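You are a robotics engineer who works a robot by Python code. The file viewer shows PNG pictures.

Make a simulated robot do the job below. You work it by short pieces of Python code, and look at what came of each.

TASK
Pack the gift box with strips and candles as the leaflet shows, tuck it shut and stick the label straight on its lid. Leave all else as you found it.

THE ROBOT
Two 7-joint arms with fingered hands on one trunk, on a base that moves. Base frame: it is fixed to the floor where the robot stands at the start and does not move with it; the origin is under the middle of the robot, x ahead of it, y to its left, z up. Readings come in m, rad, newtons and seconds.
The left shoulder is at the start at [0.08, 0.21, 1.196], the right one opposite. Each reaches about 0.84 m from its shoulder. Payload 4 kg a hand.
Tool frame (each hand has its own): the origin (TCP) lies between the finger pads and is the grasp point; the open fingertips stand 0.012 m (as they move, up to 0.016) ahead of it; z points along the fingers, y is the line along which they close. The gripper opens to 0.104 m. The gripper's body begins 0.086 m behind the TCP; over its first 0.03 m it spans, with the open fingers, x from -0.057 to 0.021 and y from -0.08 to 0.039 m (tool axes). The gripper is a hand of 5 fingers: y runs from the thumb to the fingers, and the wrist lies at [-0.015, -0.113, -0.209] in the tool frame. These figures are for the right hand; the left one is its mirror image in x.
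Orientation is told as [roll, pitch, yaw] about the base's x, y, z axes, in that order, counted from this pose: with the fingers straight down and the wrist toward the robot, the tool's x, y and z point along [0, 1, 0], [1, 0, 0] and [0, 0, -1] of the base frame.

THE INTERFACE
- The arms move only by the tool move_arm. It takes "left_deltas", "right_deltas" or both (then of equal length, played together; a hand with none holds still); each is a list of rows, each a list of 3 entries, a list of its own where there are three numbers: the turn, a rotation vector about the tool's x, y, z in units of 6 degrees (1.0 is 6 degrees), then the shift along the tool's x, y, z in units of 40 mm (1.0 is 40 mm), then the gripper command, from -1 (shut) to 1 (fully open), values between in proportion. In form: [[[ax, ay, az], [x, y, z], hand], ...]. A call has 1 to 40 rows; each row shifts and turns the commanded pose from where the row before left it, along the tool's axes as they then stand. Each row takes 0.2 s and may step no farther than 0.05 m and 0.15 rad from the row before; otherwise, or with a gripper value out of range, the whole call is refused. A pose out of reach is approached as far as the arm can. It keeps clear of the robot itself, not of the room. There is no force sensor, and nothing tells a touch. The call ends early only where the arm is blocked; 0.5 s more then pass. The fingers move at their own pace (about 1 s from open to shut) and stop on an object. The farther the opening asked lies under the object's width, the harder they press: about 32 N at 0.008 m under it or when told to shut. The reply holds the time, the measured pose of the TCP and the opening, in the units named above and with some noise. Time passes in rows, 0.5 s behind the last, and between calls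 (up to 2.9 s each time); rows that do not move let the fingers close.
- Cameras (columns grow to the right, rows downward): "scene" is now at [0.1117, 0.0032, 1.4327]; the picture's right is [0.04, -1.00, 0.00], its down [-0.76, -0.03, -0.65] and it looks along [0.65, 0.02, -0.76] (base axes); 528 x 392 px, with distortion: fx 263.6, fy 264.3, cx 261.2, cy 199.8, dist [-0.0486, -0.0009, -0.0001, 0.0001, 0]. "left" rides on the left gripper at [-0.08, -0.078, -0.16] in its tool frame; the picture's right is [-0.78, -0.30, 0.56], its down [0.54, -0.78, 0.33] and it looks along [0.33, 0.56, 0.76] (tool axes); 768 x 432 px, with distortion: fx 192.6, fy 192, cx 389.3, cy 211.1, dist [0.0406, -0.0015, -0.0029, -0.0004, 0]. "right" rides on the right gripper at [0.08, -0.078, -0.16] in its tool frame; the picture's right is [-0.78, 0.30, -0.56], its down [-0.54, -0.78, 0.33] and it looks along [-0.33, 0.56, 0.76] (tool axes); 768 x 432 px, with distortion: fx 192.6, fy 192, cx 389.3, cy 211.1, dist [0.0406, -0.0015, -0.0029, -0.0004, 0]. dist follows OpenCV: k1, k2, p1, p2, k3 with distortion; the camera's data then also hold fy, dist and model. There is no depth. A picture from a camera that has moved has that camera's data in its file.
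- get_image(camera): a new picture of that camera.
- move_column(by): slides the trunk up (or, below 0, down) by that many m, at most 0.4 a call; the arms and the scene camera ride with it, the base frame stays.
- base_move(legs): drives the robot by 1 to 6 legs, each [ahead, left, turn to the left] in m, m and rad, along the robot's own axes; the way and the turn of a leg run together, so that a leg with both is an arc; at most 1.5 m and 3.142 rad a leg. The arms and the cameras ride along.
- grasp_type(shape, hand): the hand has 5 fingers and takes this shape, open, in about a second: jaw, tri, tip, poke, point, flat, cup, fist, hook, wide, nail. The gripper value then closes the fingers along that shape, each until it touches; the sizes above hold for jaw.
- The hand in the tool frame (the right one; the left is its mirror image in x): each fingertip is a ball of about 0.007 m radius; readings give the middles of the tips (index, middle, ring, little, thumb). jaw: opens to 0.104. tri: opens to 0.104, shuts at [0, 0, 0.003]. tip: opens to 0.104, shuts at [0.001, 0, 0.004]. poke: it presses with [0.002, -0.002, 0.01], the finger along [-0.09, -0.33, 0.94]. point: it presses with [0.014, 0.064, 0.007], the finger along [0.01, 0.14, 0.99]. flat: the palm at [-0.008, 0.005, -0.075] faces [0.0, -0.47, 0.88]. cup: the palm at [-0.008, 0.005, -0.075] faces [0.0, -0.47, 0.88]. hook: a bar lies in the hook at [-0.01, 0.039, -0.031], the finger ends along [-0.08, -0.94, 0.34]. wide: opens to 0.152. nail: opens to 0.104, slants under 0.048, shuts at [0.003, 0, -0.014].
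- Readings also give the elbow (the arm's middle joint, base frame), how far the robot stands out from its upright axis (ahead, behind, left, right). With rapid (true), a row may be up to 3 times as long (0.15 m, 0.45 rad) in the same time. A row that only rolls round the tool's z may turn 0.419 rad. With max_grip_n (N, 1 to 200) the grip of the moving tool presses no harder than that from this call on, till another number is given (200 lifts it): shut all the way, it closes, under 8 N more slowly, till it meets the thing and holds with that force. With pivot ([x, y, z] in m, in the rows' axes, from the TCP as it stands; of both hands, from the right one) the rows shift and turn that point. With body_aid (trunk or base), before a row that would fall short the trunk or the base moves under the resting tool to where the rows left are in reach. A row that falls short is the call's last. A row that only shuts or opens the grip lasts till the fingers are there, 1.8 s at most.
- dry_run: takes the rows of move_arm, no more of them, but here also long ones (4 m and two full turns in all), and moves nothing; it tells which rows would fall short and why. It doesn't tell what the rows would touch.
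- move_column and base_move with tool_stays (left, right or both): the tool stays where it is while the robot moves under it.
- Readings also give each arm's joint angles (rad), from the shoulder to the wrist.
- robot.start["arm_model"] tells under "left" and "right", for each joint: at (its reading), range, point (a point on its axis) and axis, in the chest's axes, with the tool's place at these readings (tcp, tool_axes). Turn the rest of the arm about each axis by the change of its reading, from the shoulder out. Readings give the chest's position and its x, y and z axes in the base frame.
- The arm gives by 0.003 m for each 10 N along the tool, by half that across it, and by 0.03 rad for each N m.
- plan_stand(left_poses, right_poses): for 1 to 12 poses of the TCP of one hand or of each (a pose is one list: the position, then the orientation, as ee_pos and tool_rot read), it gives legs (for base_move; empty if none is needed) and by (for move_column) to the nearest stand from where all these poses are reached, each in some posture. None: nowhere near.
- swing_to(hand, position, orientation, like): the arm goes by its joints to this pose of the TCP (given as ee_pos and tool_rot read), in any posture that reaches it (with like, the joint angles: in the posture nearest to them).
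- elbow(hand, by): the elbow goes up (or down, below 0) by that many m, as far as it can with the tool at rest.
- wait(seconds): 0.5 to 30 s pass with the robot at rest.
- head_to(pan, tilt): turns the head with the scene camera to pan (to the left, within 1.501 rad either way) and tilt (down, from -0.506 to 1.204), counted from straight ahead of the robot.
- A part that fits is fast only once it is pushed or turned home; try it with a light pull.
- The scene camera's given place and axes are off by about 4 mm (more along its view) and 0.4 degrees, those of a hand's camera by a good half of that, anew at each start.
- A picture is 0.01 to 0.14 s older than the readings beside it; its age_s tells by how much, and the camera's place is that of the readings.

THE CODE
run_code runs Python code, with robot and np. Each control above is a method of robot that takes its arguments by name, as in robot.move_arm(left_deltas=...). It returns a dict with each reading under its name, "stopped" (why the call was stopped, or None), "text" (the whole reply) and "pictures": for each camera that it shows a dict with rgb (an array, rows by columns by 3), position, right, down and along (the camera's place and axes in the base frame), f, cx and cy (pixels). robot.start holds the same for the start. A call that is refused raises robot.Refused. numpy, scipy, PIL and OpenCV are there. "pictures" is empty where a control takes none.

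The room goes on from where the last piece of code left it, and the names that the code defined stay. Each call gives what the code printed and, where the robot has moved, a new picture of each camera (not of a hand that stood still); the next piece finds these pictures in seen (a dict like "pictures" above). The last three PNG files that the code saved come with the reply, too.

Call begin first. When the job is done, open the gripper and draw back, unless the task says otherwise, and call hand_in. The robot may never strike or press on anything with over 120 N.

Request:
begin()

```text
The code runs in /workdir/runs/start0.
clock: 0.0
left_ee_pos: [0.3993, 0.2438, 0.9712]
left_tool_rot: [0.001, 0.001, 0.0]
left_gripper_width: 0.1036
left_shape: jaw
left_fingertips: [[-0.0058, 0.0579, 0.0028], [0.011, 0.0587, 0.0039], [0.0285, 0.0603, 0.0], [0.0435, 0.0571, -0.0193], [0.0001, -0.0588, 0.0022]]
left_joint angles: [0.204, 0.353, 0.031, 2.297, 0.145, -2.012, -0.133]
left_elbow: [0.1623, 0.2254, 0.9058]
right_ee_pos: [0.5251, -0.1498, 0.9745]
right_tool_rot: [-0.002, 0.002, 0.001]
right_gripper_width: 0.1035
right_shape: jaw
right_fingertips: [[0.0056, 0.0575, 0.0028], [-0.0108, 0.059, 0.0032], [-0.0281, 0.0588, -0.0007], [-0.0431, 0.0567, -0.0188], [-0.0002, -0.059, 0.0019]]
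right_joint angles: [-0.038, 0.623, -0.122, 1.841, -0.026, -1.82, 0.147]
right_elbow: [0.2412, -0.206, 0.9409]
trunk travel left (down, up): [-0.571, 0.269]
robot x, y, heading: [-0.0005, 0.001, -0.001]
stands out: [0.6, 0.27, 0.306, 0.277]
chest position: [0.0018, 0.0002, 1.1953]
chest axes: [[1.0, 0.0, -0.0023], [0.0, 1.0, -0.0002], [0.0023, 0.0002, 1.0]]
head pan, tilt: [0.037, 0.859]
at 0 s; pictures: scene, right, left
```

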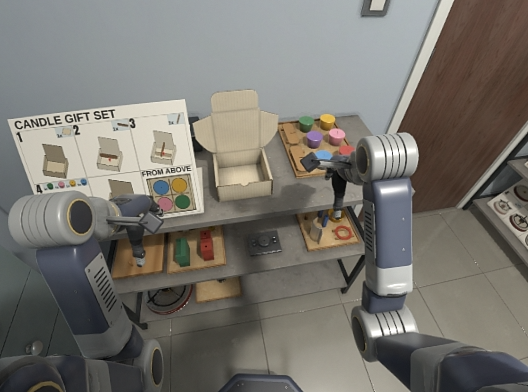

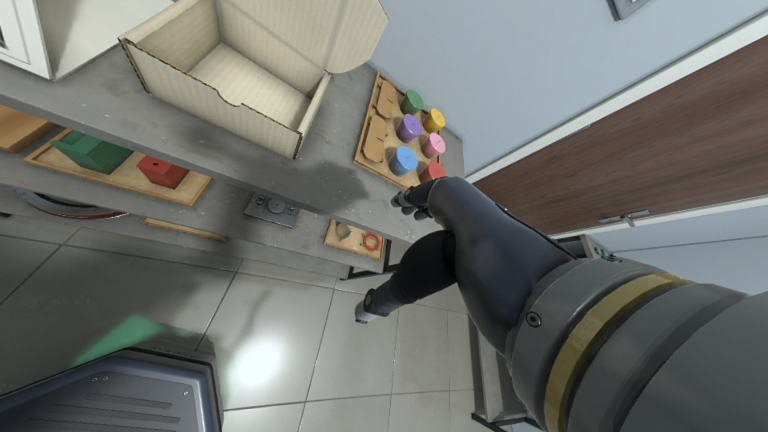

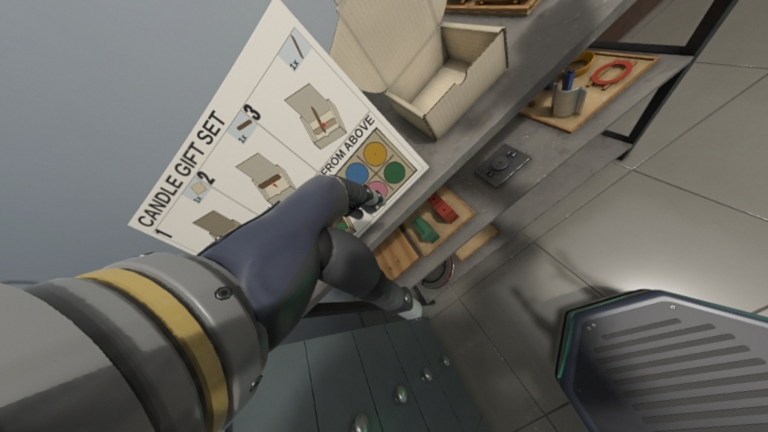

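```python
import numpy as np, cv2, pickle, os
from PIL import Image
s=robot.start
for k,v in s.items():
    if k not in('pictures','text'): print(k, v)
for c,p in s['pictures'].items():
    print(c,{k:(v if k!='rgb' else v.shape) for k,v in p.items()})
def save(img,name,scale=1,crop=None):
    if crop is not None:
        x0,y0,x1,y1=crop; img=img[y0:y1,x0:x1]
    if scale!=1: img=cv2.resize(img,None,fx=scale,fy=scale,interpolation=cv2.INTER_CUBIC)
    Image.fromarray(img).save(name)
save(s['pictures']['scene']['rgb'],'a.png',3)
print(os.getcwd(), os.listdir('.'))
```

```text
stopped None
clock 0.0
left_ee_pos [0.3993, 0.2438, 0.9712]
left_tool_rot [0.001, 0.001, 0.0]
left_gripper_width 0.1036
left_shape jaw
left_fingertips [[-0.0058, 0.0579, 0.0028], [0.011, 0.0587, 0.0039], [0.0285, 0.0603, 0.0], [0.0435, 0.0571, -0.0193], [0.0001, -0.0588, 0.0022]]
left_joint angles [0.204, 0.353, 0.031, 2.297, 0.145, -2.012, -0.133]
left_elbow [0.1623, 0.2254, 0.9058]
right_ee_pos [0.5251, -0.1498, 0.9745]
right_tool_rot [-0.002, 0.002, 0.001]
right_gripper_width 0.1035
right_shape jaw
right_fingertips [[0.0056, 0.0575, 0.0028], [-0.0108, 0.059, 0.0032], [-0.0281, 0.0588, -0.0007], [-0.0431, 0.0567, -0.0188], [-0.0002, -0.059, 0.0019]]
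right_joint angles [-0.038, 0.623, -0.122, 1.841, -0.026, -1.82, 0.147]
right_elbow [0.2412, -0.206, 0.9409]
trunk travel left (down, up) [-0.571, 0.269]
robot x, y, heading [-0.0005, 0.001, -0.001]
stands out [0.6, 0.27, 0.306, 0.277]
chest position [0.0018, 0.0002, 1.1953]
chest axes [[1.0, 0.0, -0.0023], [0.0, 1.0, -0.0002], [0.0023, 0.0002, 1.0]]
head pan, tilt [0.037, 0.859]
arm_model {'left': {'at': [0.20403, 0.35325, 0.03176, 2.29633, 0.14556, -2.01254, -0.13212], 'range': [[-1.8675, 1.8675], [-1.15192, 2.16421], [-2.56563, 2.56563], [0.03491, 2.56563], [-2.86234, 2.86234], [-2.00713, 2.00713], [-3.00197, 3.00197]], 'point': [[0.0771, 0.2097, 0.0703], [0.0773, 0.2097, 0.0003], [0.108, 0.2161, -0.0841], [0.1613, 0.2264, -0.2879], [0.1879, 0.2338, -0.1938], [0.2808, 0.2581, -0.0138], [0.3231, 0.2581, -0.0695]], 'axis': [[-0.0023, -0.0002, 1.0], [0.2027, -0.9792, 0.0002], [-0.341, -0.0703, 0.9374], [0.2318, -0.9727, 0.0113], [-0.4554, -0.1188, -0.8823], [0.1046, -0.9913, 0.0795], [-0.6046, 0.0, 0.7966]], 'slides': [False, False, False, False, False, False, False], 'tcp': [0.3949, 0.2431, -0.2226], 'tool_axes': [[0.0004, 1.0, 0.0002], [1.0, -0.0004, 0.0034], [0.0034, 0.0002, -1.0]]}, 'right': {'at': [-0.03787, 0.62238, -0.12305, 1.84167, -0.02618, -1.8202, 0.14661], 'range': [[-1.8675, 1.8675], [-1.15192, 2.16421], [-2.56563, 2.56563], [0.03491, 2.56563], [-2.86234, 2.86234], [-2.00713, 2.00713], [-3.00197, 3.00197]], 'point': [[0.0771, -0.2103, 0.0702], [0.0773, -0.2103, 0.0002], [0.1299, -0.2083, -0.0728], [0.2366, -0.2066, -0.2547], [0.28, -0.1943, -0.1677], [0.4053, -0.1654, -0.0093], [0.4477, -0.1654, -0.0651]], 'axis': [[0.0023, 0.0002, -1.0], [0.0379, -0.9993, -0.0001], [0.5844, 0.0223, -0.8112], [0.1371, -0.988, 0.0716], [0.6143, 0.1415, 0.7763], [0.1167, -0.9893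, 0.088], [0.6046, 0.0004, -0.7965]], 'slides': [False, False, False, False, False, False, False], 'tcp': [0.5195, -0.1503, -0.2181], 'tool_axes': [[-0.0003, 1.0, 0.0003], [1.0, 0.0003, 0.0035], [0.0035, 0.0003, -1.0]]}}
scene {'position': array([0.1117, 0.0032, 1.4327]), 'right': array([ 3.710e-02, -9.993e-01,  1.000e-04]), 'down': array([-0.7582, -0.0282, -0.6515]), 'along': array([ 0.651 ,  0.0241, -0.7587]), 'f': 263.6, 'cx': 261.2, 'cy': 199.8, 'fy': 264.3, 'dist': array([-0.0486, -0.0009, -0.0001,  0.0001,  0.    ]), 'model': 'radial', 'age_s': 0.024, 'rgb': (392, 528, 3)}
right {'position': array([ 0.4473, -0.0696,  1.134 ]), 'right': array([ 0.2973, -0.7758,  0.5567]), 'down': array([-0.7769, -0.5355, -0.3312]), 'along': array([ 0.555 , -0.334 , -0.7619]), 'f': 192.6, 'cx': 389.3, 'cy': 211.1, 'fy': 192.0, 'dist': array([ 0.0406, -0.0015, -0.0029, -0.0004,  0.    ]), 'model': 'radial', 'age_s': 0.031, 'rgb': (432, 768, 3)}
left {'position': array([0.3208, 0.1641, 1.131 ]), 'right': array([-0.2975, -0.7753, -0.5571]), 'down': array([-0.7766,  0.536 , -0.3312]), 'along': array([ 0.5554,  0.334 , -0.7616]), 'f': 192.6, 'cx': 389.3, 'cy': 211.1, 'fy': 192.0, 'dist': array([ 0.0406, -0.0015, -0.0029, -0.0004,  0.    ]), 'model': 'radial', 'age_s': 0.044, 'rgb': (432, 768, 3)}
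/workdir/runs/start0 ['now.json', '.link', '.new', 'a.png', '.mark', '.shown', 'printed.txt', 'pics']
at 0 s; pictures: a.png
```

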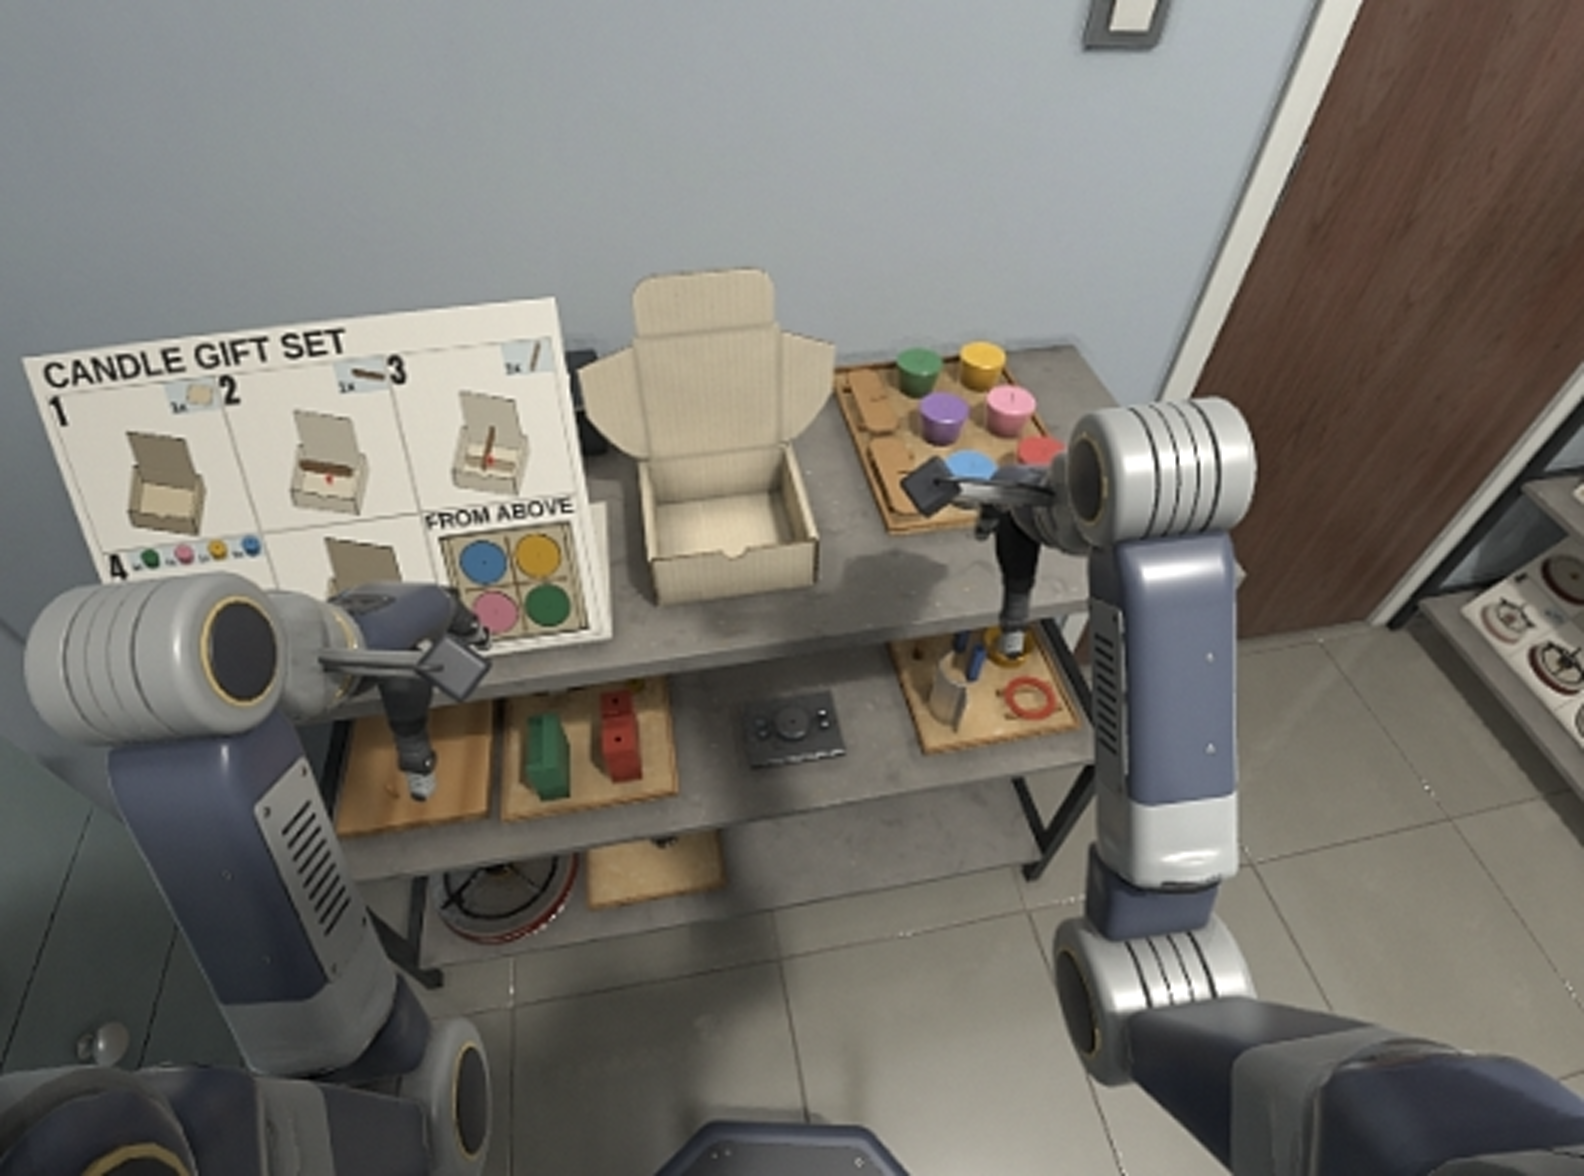

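```python
from scipy.spatial.transform import Rotation as Rot
import time
np.set_printoptions(precision=4,suppress=True,linewidth=160)
R0=np.array([[0,1,0],[1,0,0],[0,0,-1.]]).T
def rpy2R(rpy): return Rot.from_euler('xyz',rpy).as_matrix()@R0
def R2rpy(R): return Rot.from_matrix(R@R0.T).as_euler('xyz')
ST=dict(robot.start)
def upd(r):
    for k,v in r.items():
        if k!='pictures': ST[k]=v
    if r.get('stopped'): print('STOPPED:',r['stopped'])
    return r
def pose(h): return np.array(ST[h+'_ee_pos']),rpy2R(ST[h+'_tool_rot'])
def K(p): return np.array([[p['f'],0,p['cx']],[0,p.get('fy',p['f']),p['cy']],[0,0,1.]])
def Rc(p):
    M=np.array([p['right'],p['down'],p['along']]).T
    u,s_,vt=np.linalg.svd(M); return u@vt
def ray(p,uv):
    n=cv2.undistortPointsIter(np.array([[uv]],float),K(p),np.array(p['dist']),None,None,(3,100,1e-9))[0,0]
    d=Rc(p)@np.array([n[0],n[1],1]); return np.array(p['position']),d/np.linalg.norm(d)
def onz(p,uv,z):
    o,d=ray(p,uv); return o+d*(z-o[2])/d[2]
def onplane(p,uv,q,n):
    o,d=ray(p,uv); return o+d*np.dot(np.array(q)-o,n)/np.dot(d,n)
def proj(p,X):
    X=np.atleast_2d(np.array(X,float)); Y=(X-p['position'])@Rc(p)
    return cv2.projectPoints(Y,np.zeros(3),np.zeros(3),K(p),np.array(p['dist']))[0][:,0]
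def tri(*obs):
    A=np.zeros((3,3));b=np.zeros(3);rs=[]
    for p,uv in obs:
        o,d=ray(p,uv);M=np.eye(3)-np.outer(d,d);A+=M;b+=M@o;rs.append((o,M))
    X=np.linalg.solve(A,b); return X,[round(float(np.linalg.norm(M@(X-o))),4) for o,M in rs]
def img(c):
    r=robot.get_image(camera=c)
    return r['pictures'][c]
r=robot.get_image(camera='scene'); print(r.keys()); print(r['text'])
ims=[]
for pan,tilt in[(0.9,0.7),(-0.9,0.7)]:
    upd(robot.head_to(pan=pan,tilt=tilt)); ims.append(img('scene')['rgb'])
upd(robot.head_to(pan=0.037,tilt=0.859))
save(np.hstack(ims),'a.png',1.5)
```

```text
dict_keys(['stopped', 'text', 'taken', 'pictures'])
taken
at 5 s; pictures: scene, a.png
```

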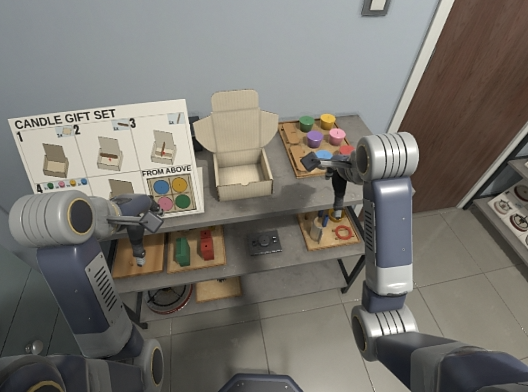

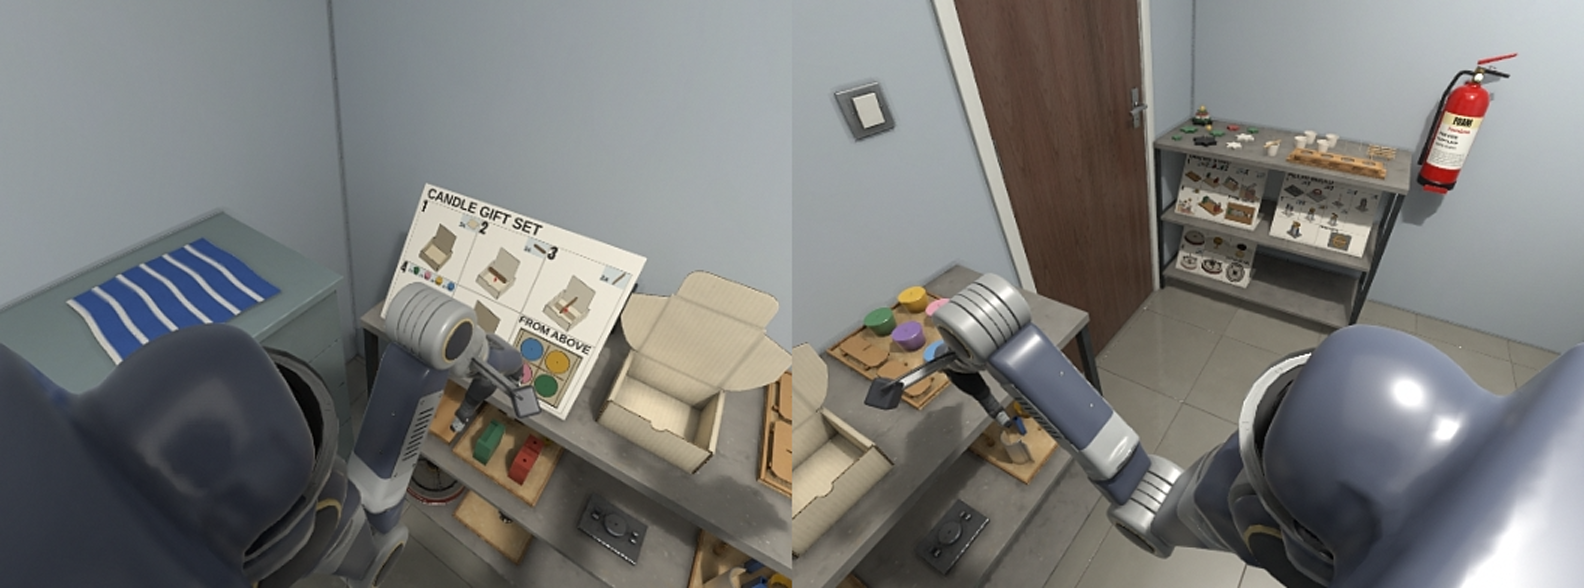

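```python
P=robot.start['pictures']
print('box FR bottom',tri((P['scene'],(814/3,583/3)),(P['right'],(294,159)),(P['left'],(506,69))))
print('box FL top',tri((P['scene'],(650/3,562/3)),(P['right'],(119,39)),(P['left'],(425,116))))
print('box FR top',tri((P['scene'],(818/3,541/3)),(P['right'],(302,133)),(P['left'],(505,27))))
print('box FL bot',tri((P['scene'],(658/3,604/3)),(P['right'],(148,93)),(P['left'],(436,139))))
print('green',tri((P['scene'],(918/3,363/3)),(P['right'],(415,99))))
print('leaflet TR',tri((P['scene'],(555/3,298/3)),(P['left'],(277,-3))))
print('leaflet TL',tri((P['scene'],(23/3,357/3)),(P['left'],(129,226))))
print('leaflet BR',tri((P['scene'],(598/3,640/3)),(P['left'],(428,168))))
save(P['right']['rgb'],'a.png',3,(100,0,500,250))
```

```text
box FR bottom (array([ 0.6438, -0.0091,  0.8365]), [0.0023, 0.0023, 0.0001])
box FL top (array([0.6034, 0.1423, 0.9045]), [0.0023, 0.0027, 0.001])
box FR top (array([ 0.6394, -0.0102,  0.9036]), [0.0005, 0.0003, 0.0002])
box FL bot (array([0.6065, 0.144 , 0.8418]), [0.0015, 0.0041, 0.0027])
green (array([ 0.9933, -0.136 ,  0.8716]), [0.0014, 0.0014])
leaflet TR (array([0.7159, 0.2153, 1.1031]), [0.0001, 0.0001])
leaflet TL (array([0.6246, 0.6344, 1.1042]), [0.0018, 0.0018])
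leaflet BR (array([0.5321, 0.1829, 0.8797]), [0.0007, 0.0007])
at 5 s; pictures: a.png
```

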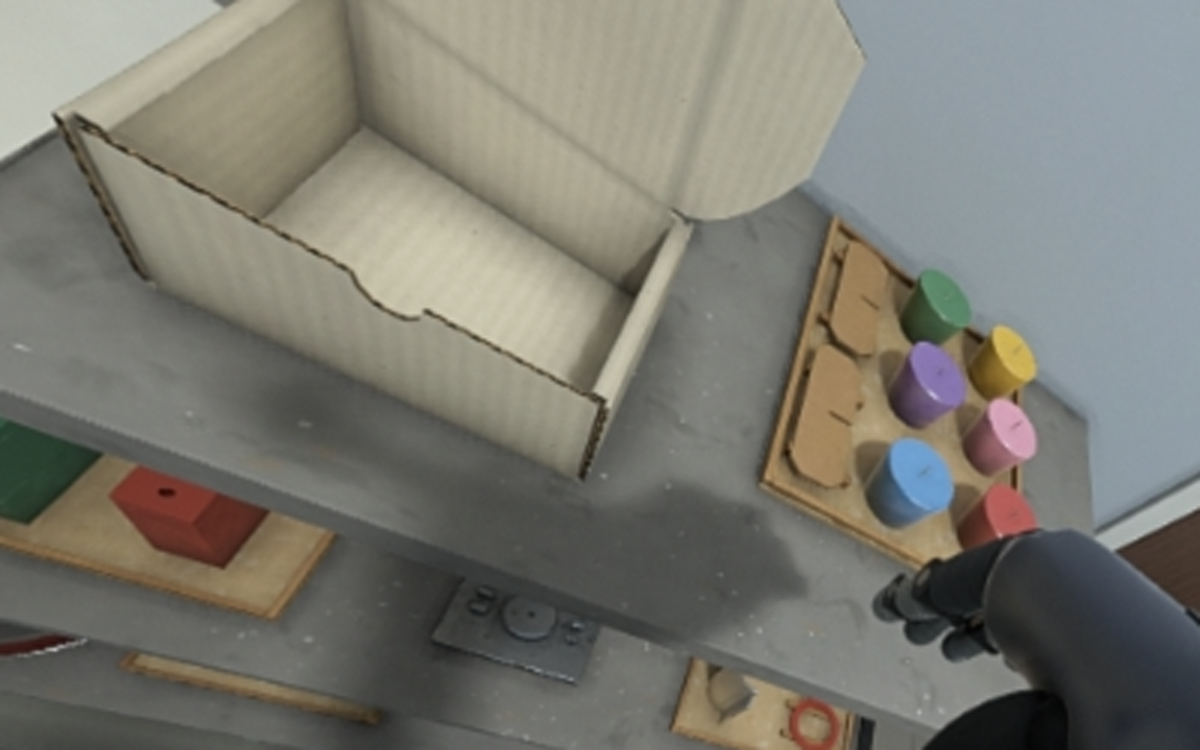

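```python
GR={'left':1.0,'right':1.0}
CMD={h:pose(h) for h in('left','right')}
def gw(w,full=0.104): return float(np.clip(2*w/full-1,-1,1))
def rows_to(p0,Ra,p1,Rb,g,step=0.03,astep=0.12,n=None,g0=None):
    rv=Rot.from_matrix(Ra.T@Rb).as_rotvec()
    if n is None: n=max(1,int(np.ceil(np.linalg.norm(p1-p0)/step-1e-6)),int(np.ceil(np.linalg.norm(rv)/astep-1e-6)))
    rows=[];R=Ra.copy();dR=Rot.from_rotvec(rv/n).as_matrix()
    for i in range(n):
        d=R.T@((p1-p0)/n)
        gi=g if g0 is None else g0+(g-g0)*(i+1)/n
        rows.append([(rv/n/np.radians(6)).tolist(),(d/0.04).tolist(),float(gi)]);R=R@dR
    return rows
def path_rows(h,wps,step=0.03,astep=0.12,start=None):
    p,R=start if start is not None else CMD[h];rows=[];g=GR[h]
    for w in wps:
        p1=np.array(w[0],float) if w[0] is not None else p
        R1=w[1] if len(w)>1 and w[1] is not None else R
        if len(w)>2 and w[2] is not None: g=w[2]
        st=w[3] if len(w)>3 and w[3] is not None else step
        rows+=rows_to(p,R,p1,R1,g,st,astep);p,R=p1,R1
    return rows,p,R,g
def rep(h):
    p,R=pose(h);pc,Rcm=CMD[h]
    print(h,'pos',p,'err mm',((p-pc)*1000).round(1),'rot err deg',np.degrees(Rot.from_matrix(R@Rcm.T).as_rotvec()).round(1),'w',ST[h+'_gripper_width'],'t',ST['clock'])
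def path(h,wps,step=0.03,astep=0.12,quiet=False,**kw):
    rows,p,R,g=path_rows(h,wps,step,astep)
    for i in range(0,len(rows),40):
        r=upd(robot.move_arm(**{h+'_deltas':rows[i:i+40]},**kw))
        if r.get('stopped'):
            print(r['text'][:600]);CMD[h]=(p,R);rep(h);CMD[h]=pose(h);GR[h]=g;return r
    CMD[h]=(p,R);GR[h]=g
    if not quiet: rep(h)
    return r
def go(h,p=None,R=None,g=None,**kw): return path(h,[(p,R,g)],**kw)
def dry(h,wps,start=None):
    rows,p,R,g=path_rows(h,wps,0.05,0.15,start)
    r=robot.dry_run(**{h+'_deltas':rows[:40]});print(len(rows),r['text']);return r
r=go('left',[0.30,0.42,1.0]);print(r['text'],r['pictures'].keys())
r=go('right',[0.45,-0.40,1.0])
```

```text
left pos [0.2978 0.4197 1.0002] err mm [-2.2 -0.3  0.2] rot err deg [0. 0. 0.] w 0.1036 t 8.1
clock: 8.1
left_ee_pos: [0.2978, 0.4197, 1.0002]
left_tool_rot: [0.001, 0.001, 0.0]
left_gripper_width: 0.1036
left_shape: jaw
left_fingertips: [[-0.0058, 0.0579, 0.0028], [0.011, 0.0587, 0.0039], [0.0285, 0.0603, 0.0], [0.0435, 0.0571, -0.0193], [0.0001, -0.0588, 0.0022]]
left_joint angles: [1.625, 0.625, -0.557, 2.162, 1.028, -2.019, -0.304]
left_elbow: [0.06, 0.3694, 0.941]
right_ee_pos: [0.5249, -0.1493, 0.9745]
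right_tool_rot: [-0.004, 0.002, 0.001]
right_gripper_width: 0.1035
right_shape: jaw
right_fingertips: [[0.0056, 0.0575, 0.0028], [-0.0108, 0.059, 0.0032], [-0.0281, 0.0588, -0.0007], [-0.0431, 0.0567, -0.0188], [-0.0002, -0.059, 0.0019]]
right_joint angles: [-0.038, 0.621, -0.122, 1.84, -0.026, -1.819, 0.147]
right_elbow: [0.2412, -0.2071, 0.942]
left joints allow a turn about the tool's z of: [2.967, -2.094]
trunk travel left (down, up): [-0.571, 0.269]
robot x, y, heading: [-0.0005, 0.001, -0.001]
stands out: [0.6, 0.27, 0.482, 0.276]
chest position: [0.0026, 0.0005, 1.1962]
chest axes: [[1.0, 0.0, -0.0018], [0.0, 1.0, -0.0009], [0.0018, 0.0009, 1.0]]
head pan, tilt: [0.038, 0.86] dict_keys([])
right pos [ 0.4486 -0.4008  1.0009] err mm [-1.4 -0.8  0.9] rot err deg [0. 0. 0.] w 0.1035 t 10.8
at 11 s; pictures: scene, right, left
```

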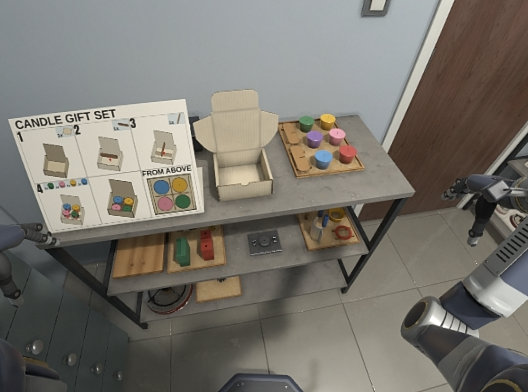

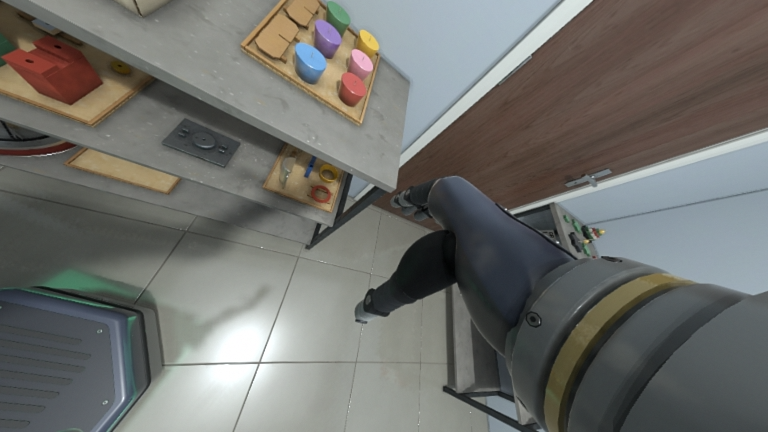

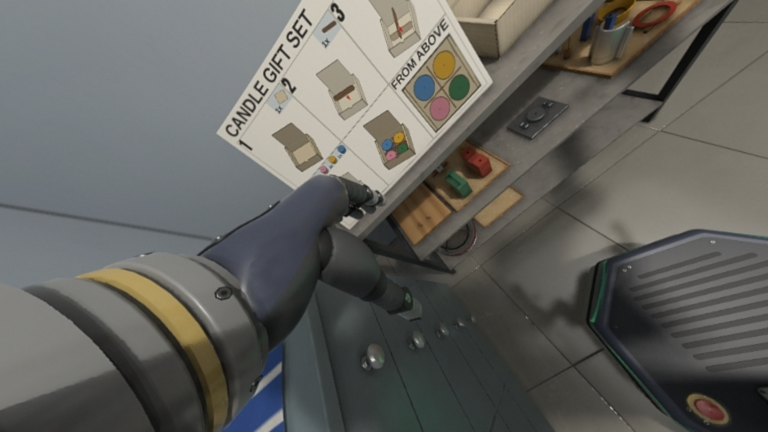

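```python
S0=dict(seen)
save(seen['scene']['rgb'],'a.png',6,(0,90,220,240))
save(seen['scene']['rgb'],'b.png',7,(170,80,380,210))
```

```text
at 11 s; pictures: a.png, b.png
```

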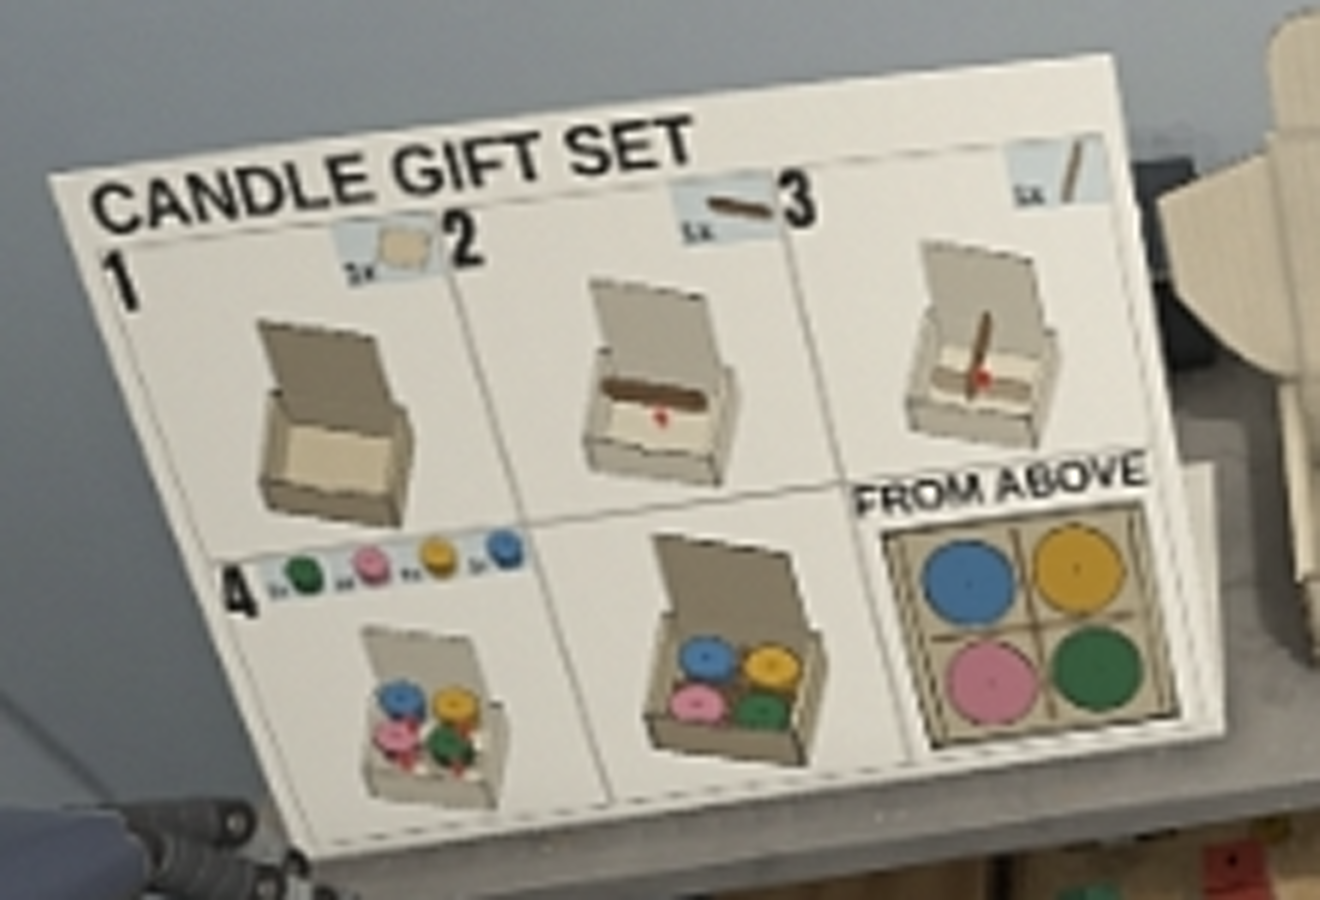

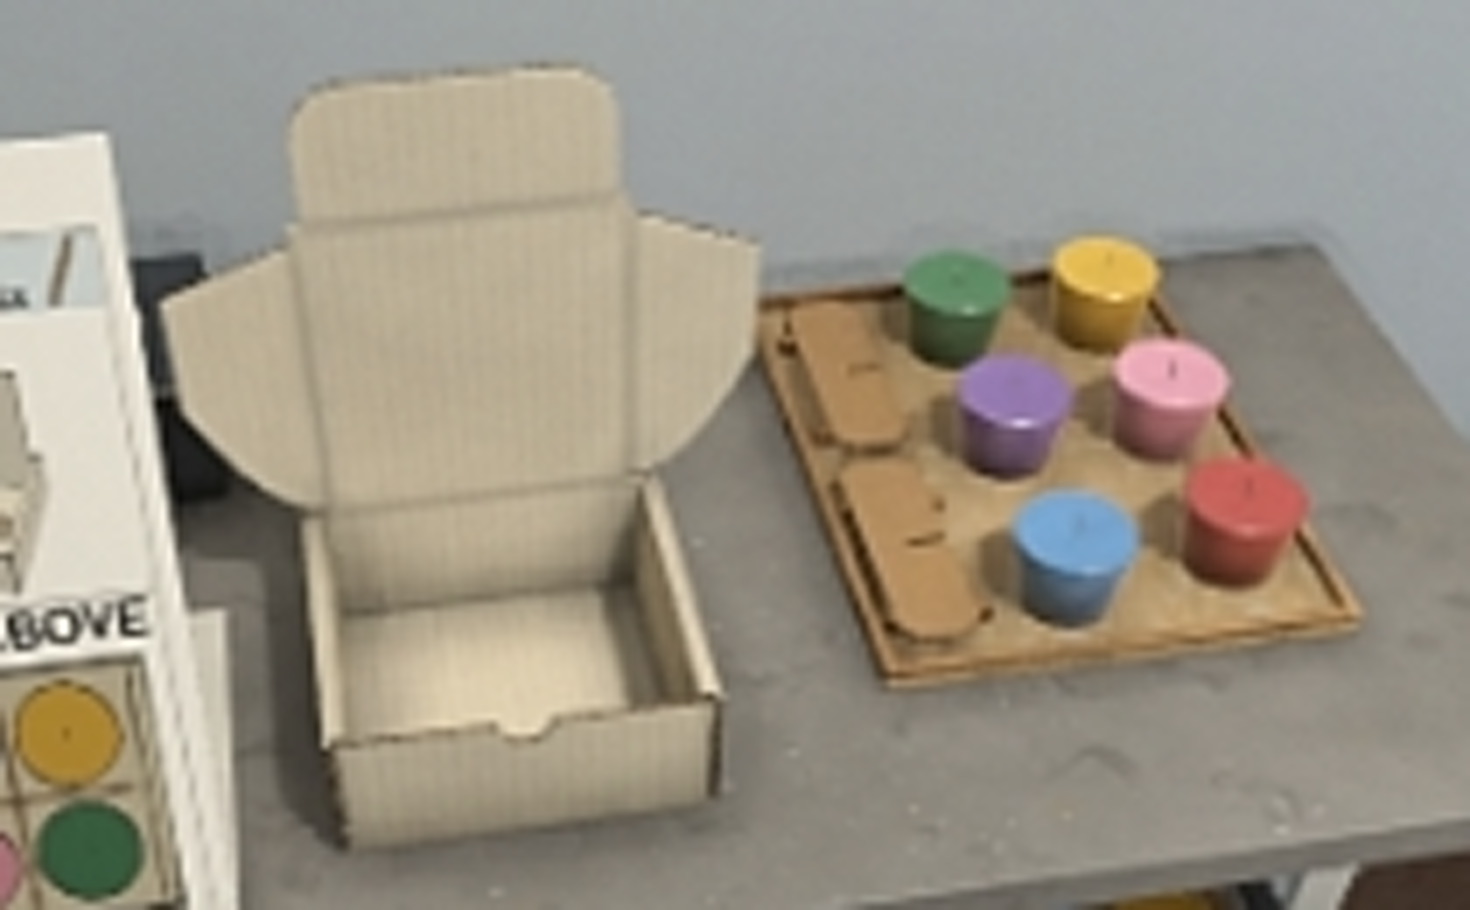

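```python
p=seen['scene']
for n,uv in dict(FR=(414,192),BR=(358,115),F1=(215,225.5),F2=(100,238)).items(): print(n,onz(p,uv,0.835))
print(tri((p,(414,192)),(seen['right'],(394,187))))
print(tri((p,(358,115)),(seen['right'],(411,81))))
dry('left',[([0.50,0.42,1.08],None)])
r=go('left',[0.42,0.42,1.08]);
r=go('left',[0.50,0.45,1.07]);
save(img('left')['rgb'],'a.png',2)
```

```text
FR [ 0.6738 -0.4526  0.835 ]
BR [ 1.1062 -0.365   0.835 ]
F1 [0.5255 0.1468 0.835 ]
F2 [0.4711 0.4538 0.835 ]
(array([ 0.6688, -0.4486,  0.8403]), [0.0001, 0.0001])
(array([ 1.0996, -0.3629,  0.8398]), [0.0008, 0.0008])
5 every row is in reach
left fingertips at the last pose, as now bent (base frame): [[0.557, 0.414, 1.077], [0.558, 0.431, 1.076], [0.559, 0.448, 1.08], [0.556, 0.463, 1.099], [0.44, 0.42, 1.078]]
left pos [0.4184 0.4196 1.0805] err mm [-1.6 -0.4  0.5] rot err deg [0. 0. 0.] w 0.1036 t 12.9
left pos [0.4995 0.4498 1.0691] err mm [-0.5 -0.2 -0.9] rot err deg [ 0.   0.1 -0.1] w 0.1036 t 14.1
at 14 s; pictures: scene, left, a.png
```

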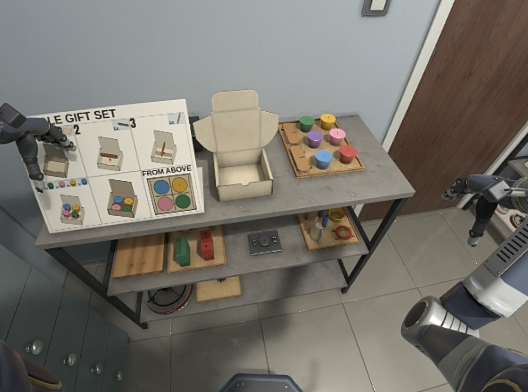

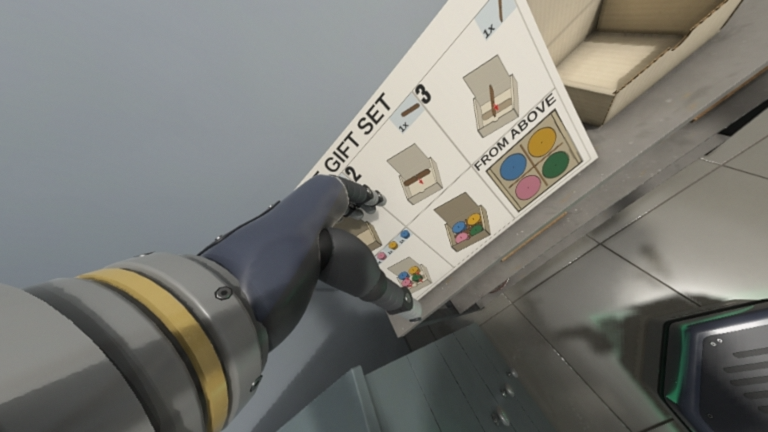

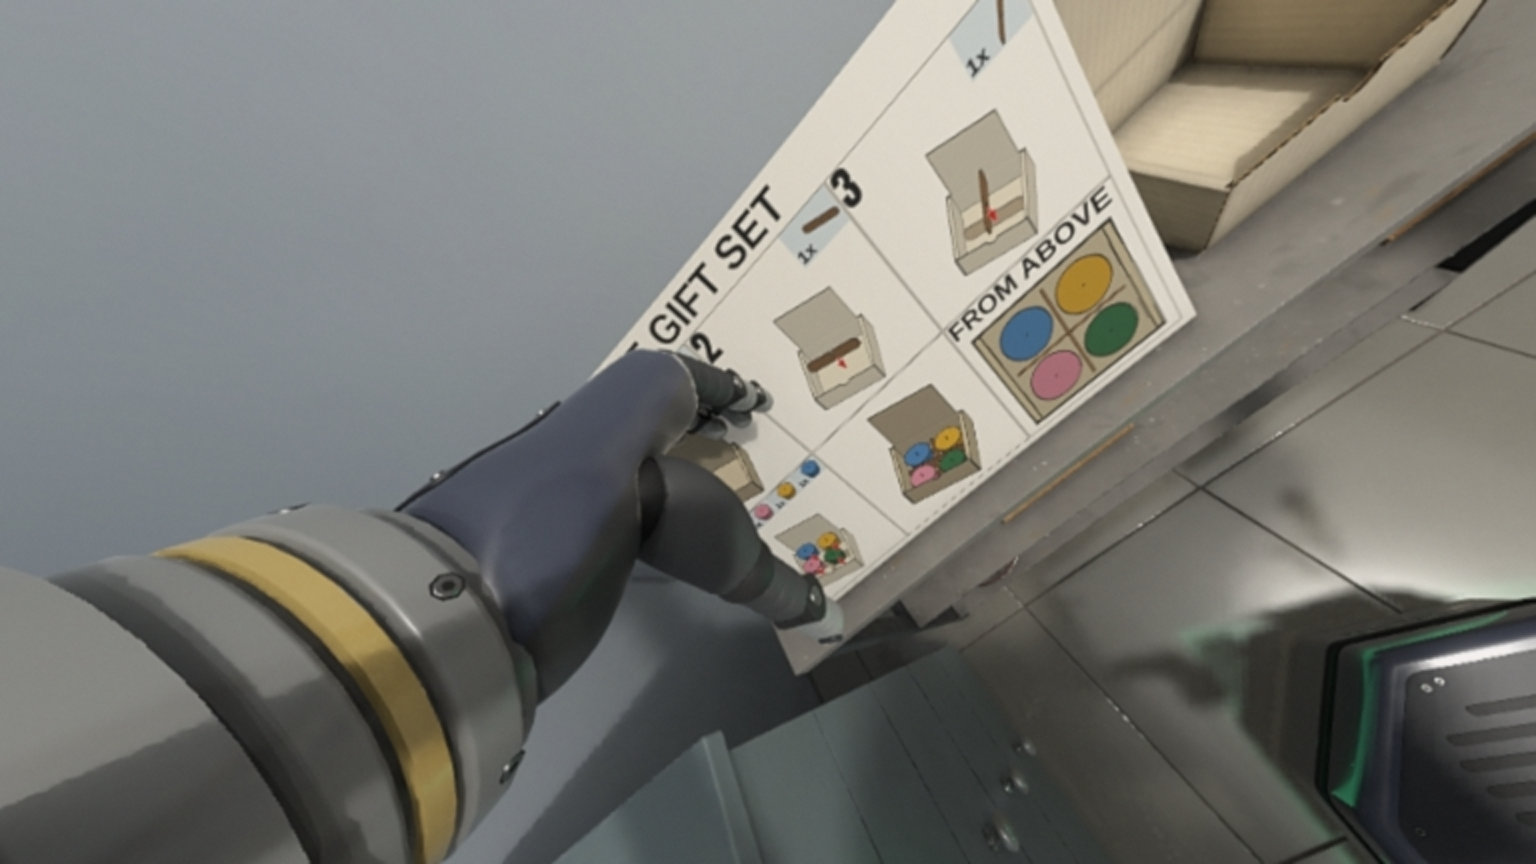

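```python
def sync():
    for h in('left','right'): CMD[h]=pose(h)
def base_to(x,y,th,**kw):
    bx,by,bt=ST['robot x, y, heading']
    d=np.array([x-bx,y-by]);c,s_=np.cos(bt),np.sin(bt)
    legs=[]
    if np.linalg.norm(d)>1e-3: legs.append([float(c*d[0]+s_*d[1]),float(-s_*d[0]+c*d[1]),0])
    if abs(th-bt)>2e-3: legs.append([0,0,float(th-bt)])
    r=upd(robot.base_move(legs=legs,**kw));sync();print(ST['robot x, y, heading']);return r
def column(by,**kw):
    r=upd(robot.move_column(by=by,**kw));sync();print(ST['chest position']);return r
TH=np.radians(12.5)
A_=np.array([np.cos(TH),np.sin(TH),0]);L_=np.array([-np.sin(TH),np.cos(TH),0]);Z_=np.array([0,0,1.])
def T(a,l,z): return a*A_+l*L_+z*Z_
def toT(p): return np.array([p@A_,p@L_,p[2]])
go('left',[0.33,0.36,1.07])
column(0.15)
q=T(0.17,-0.15,0);base_to(q[0],q[1],TH)
upd(robot.head_to(pan=0.0,tilt=0.9))
save(img('scene')['rgb'],'a.png',3)
```

```text
left pos [0.3293 0.359  1.0703] err mm [-0.7 -1.   0.3] rot err deg [-0.  -0.1 -0.1] w 0.1036 t 16.0
[0.0028, 0.0005, 1.3463]
[0.1997, -0.1115, 0.218]
at 23 s; pictures: scene, right, left, a.png
```

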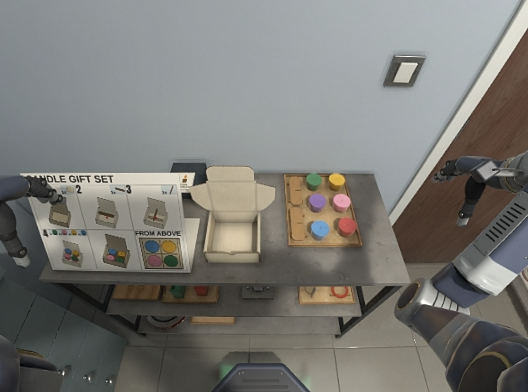

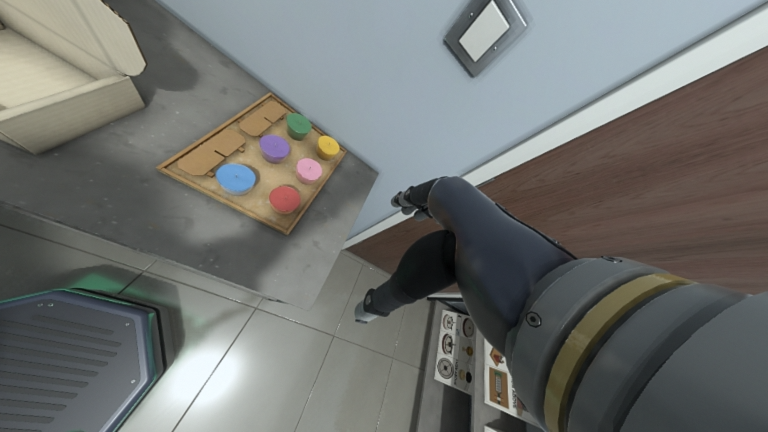

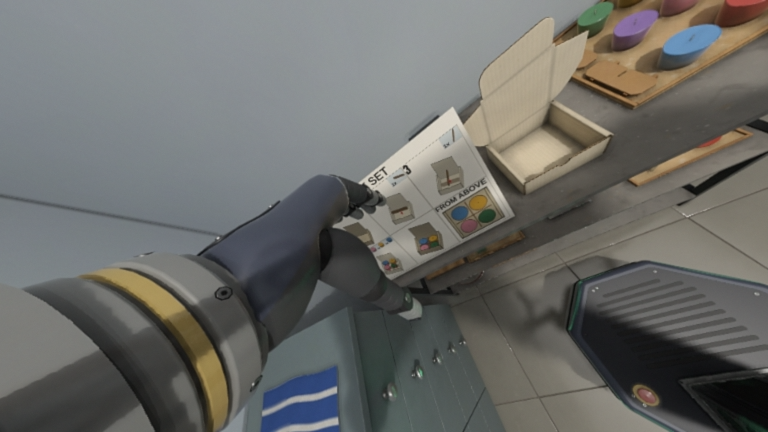

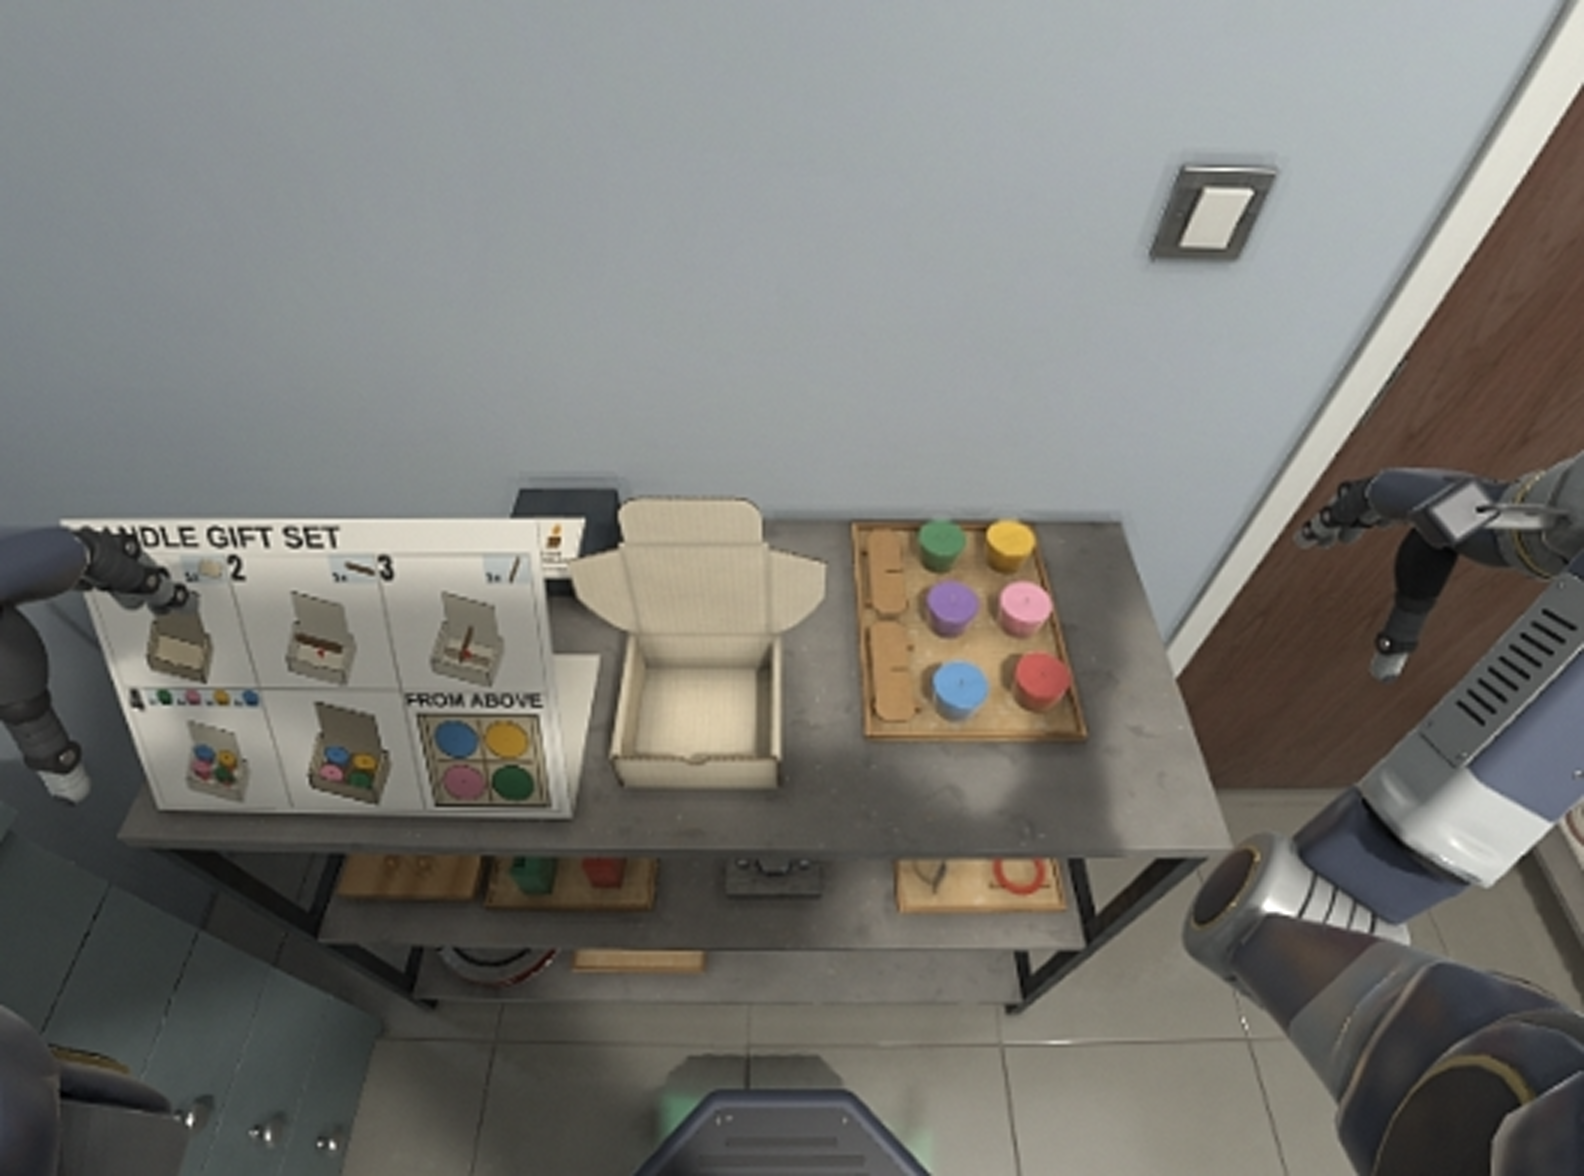

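```python
S1=dict(seen)
RZ=Rot.from_euler('z',TH).as_matrix()
def Rt(roll=0,pitch=0,yaw=0): return RZ@Rot.from_euler('xyz',[roll,pitch,yaw],degrees=True).as_matrix()@R0
p=seen['scene']
for n,uv in dict(s1=(893/3,670/3),s2=(886/3,572/3),trayFL=(866/3,738/3),trayBL=(853/3,523/3),trayFR=(1087/3,740/3),tabFR=(1233/3,851/3),tabFL=(120/3,838/3),tabBR=(1120/3,521/3)).items(): print(n,toT(onz(p,uv,0.845)))
print('label',toT(onz(p,(560/3,545/3),0.90)))
print(toT(pose('right')[0]),toT(pose('left')[0]))
go('right',T(0.78,-0.42,1.10),Rt())
R1=img('right')
go('right',T(0.82,-0.38,0.97),Rt())
R2=img('right')
save(R2['rgb'],'a.png',2)
```

```text
s1 [ 0.7598 -0.2714  0.845 ]
s2 [ 0.9014 -0.2748  0.845 ]
trayFL [ 0.6756 -0.2363  0.845 ]
trayBL [ 0.9834 -0.239   0.845 ]
trayFR [ 0.6725 -0.4678  0.845 ]
tabFR [ 0.5517 -0.5833  0.845 ]
tabFL [0.5575 0.5065 0.845 ]
tabBR [ 0.9887 -0.5862  0.845 ]
label [0.8953 0.1097 0.9   ]
[ 0.62   -0.5506  1.1516] [0.4999 0.2081 1.2204]
right pos [ 0.8499 -0.2437  1.0975] err mm [-2.5 -2.5 -2.5] rot err deg [-0.   0.2  0.1] w 0.1036 t 25.1
right pos [ 0.8829 -0.196   0.9677] err mm [ 0.1 -2.5 -2.3] rot err deg [-0.2  0.3  0.1] w 0.1036 t 26.6
at 27 s; pictures: scene, right, a.png
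```

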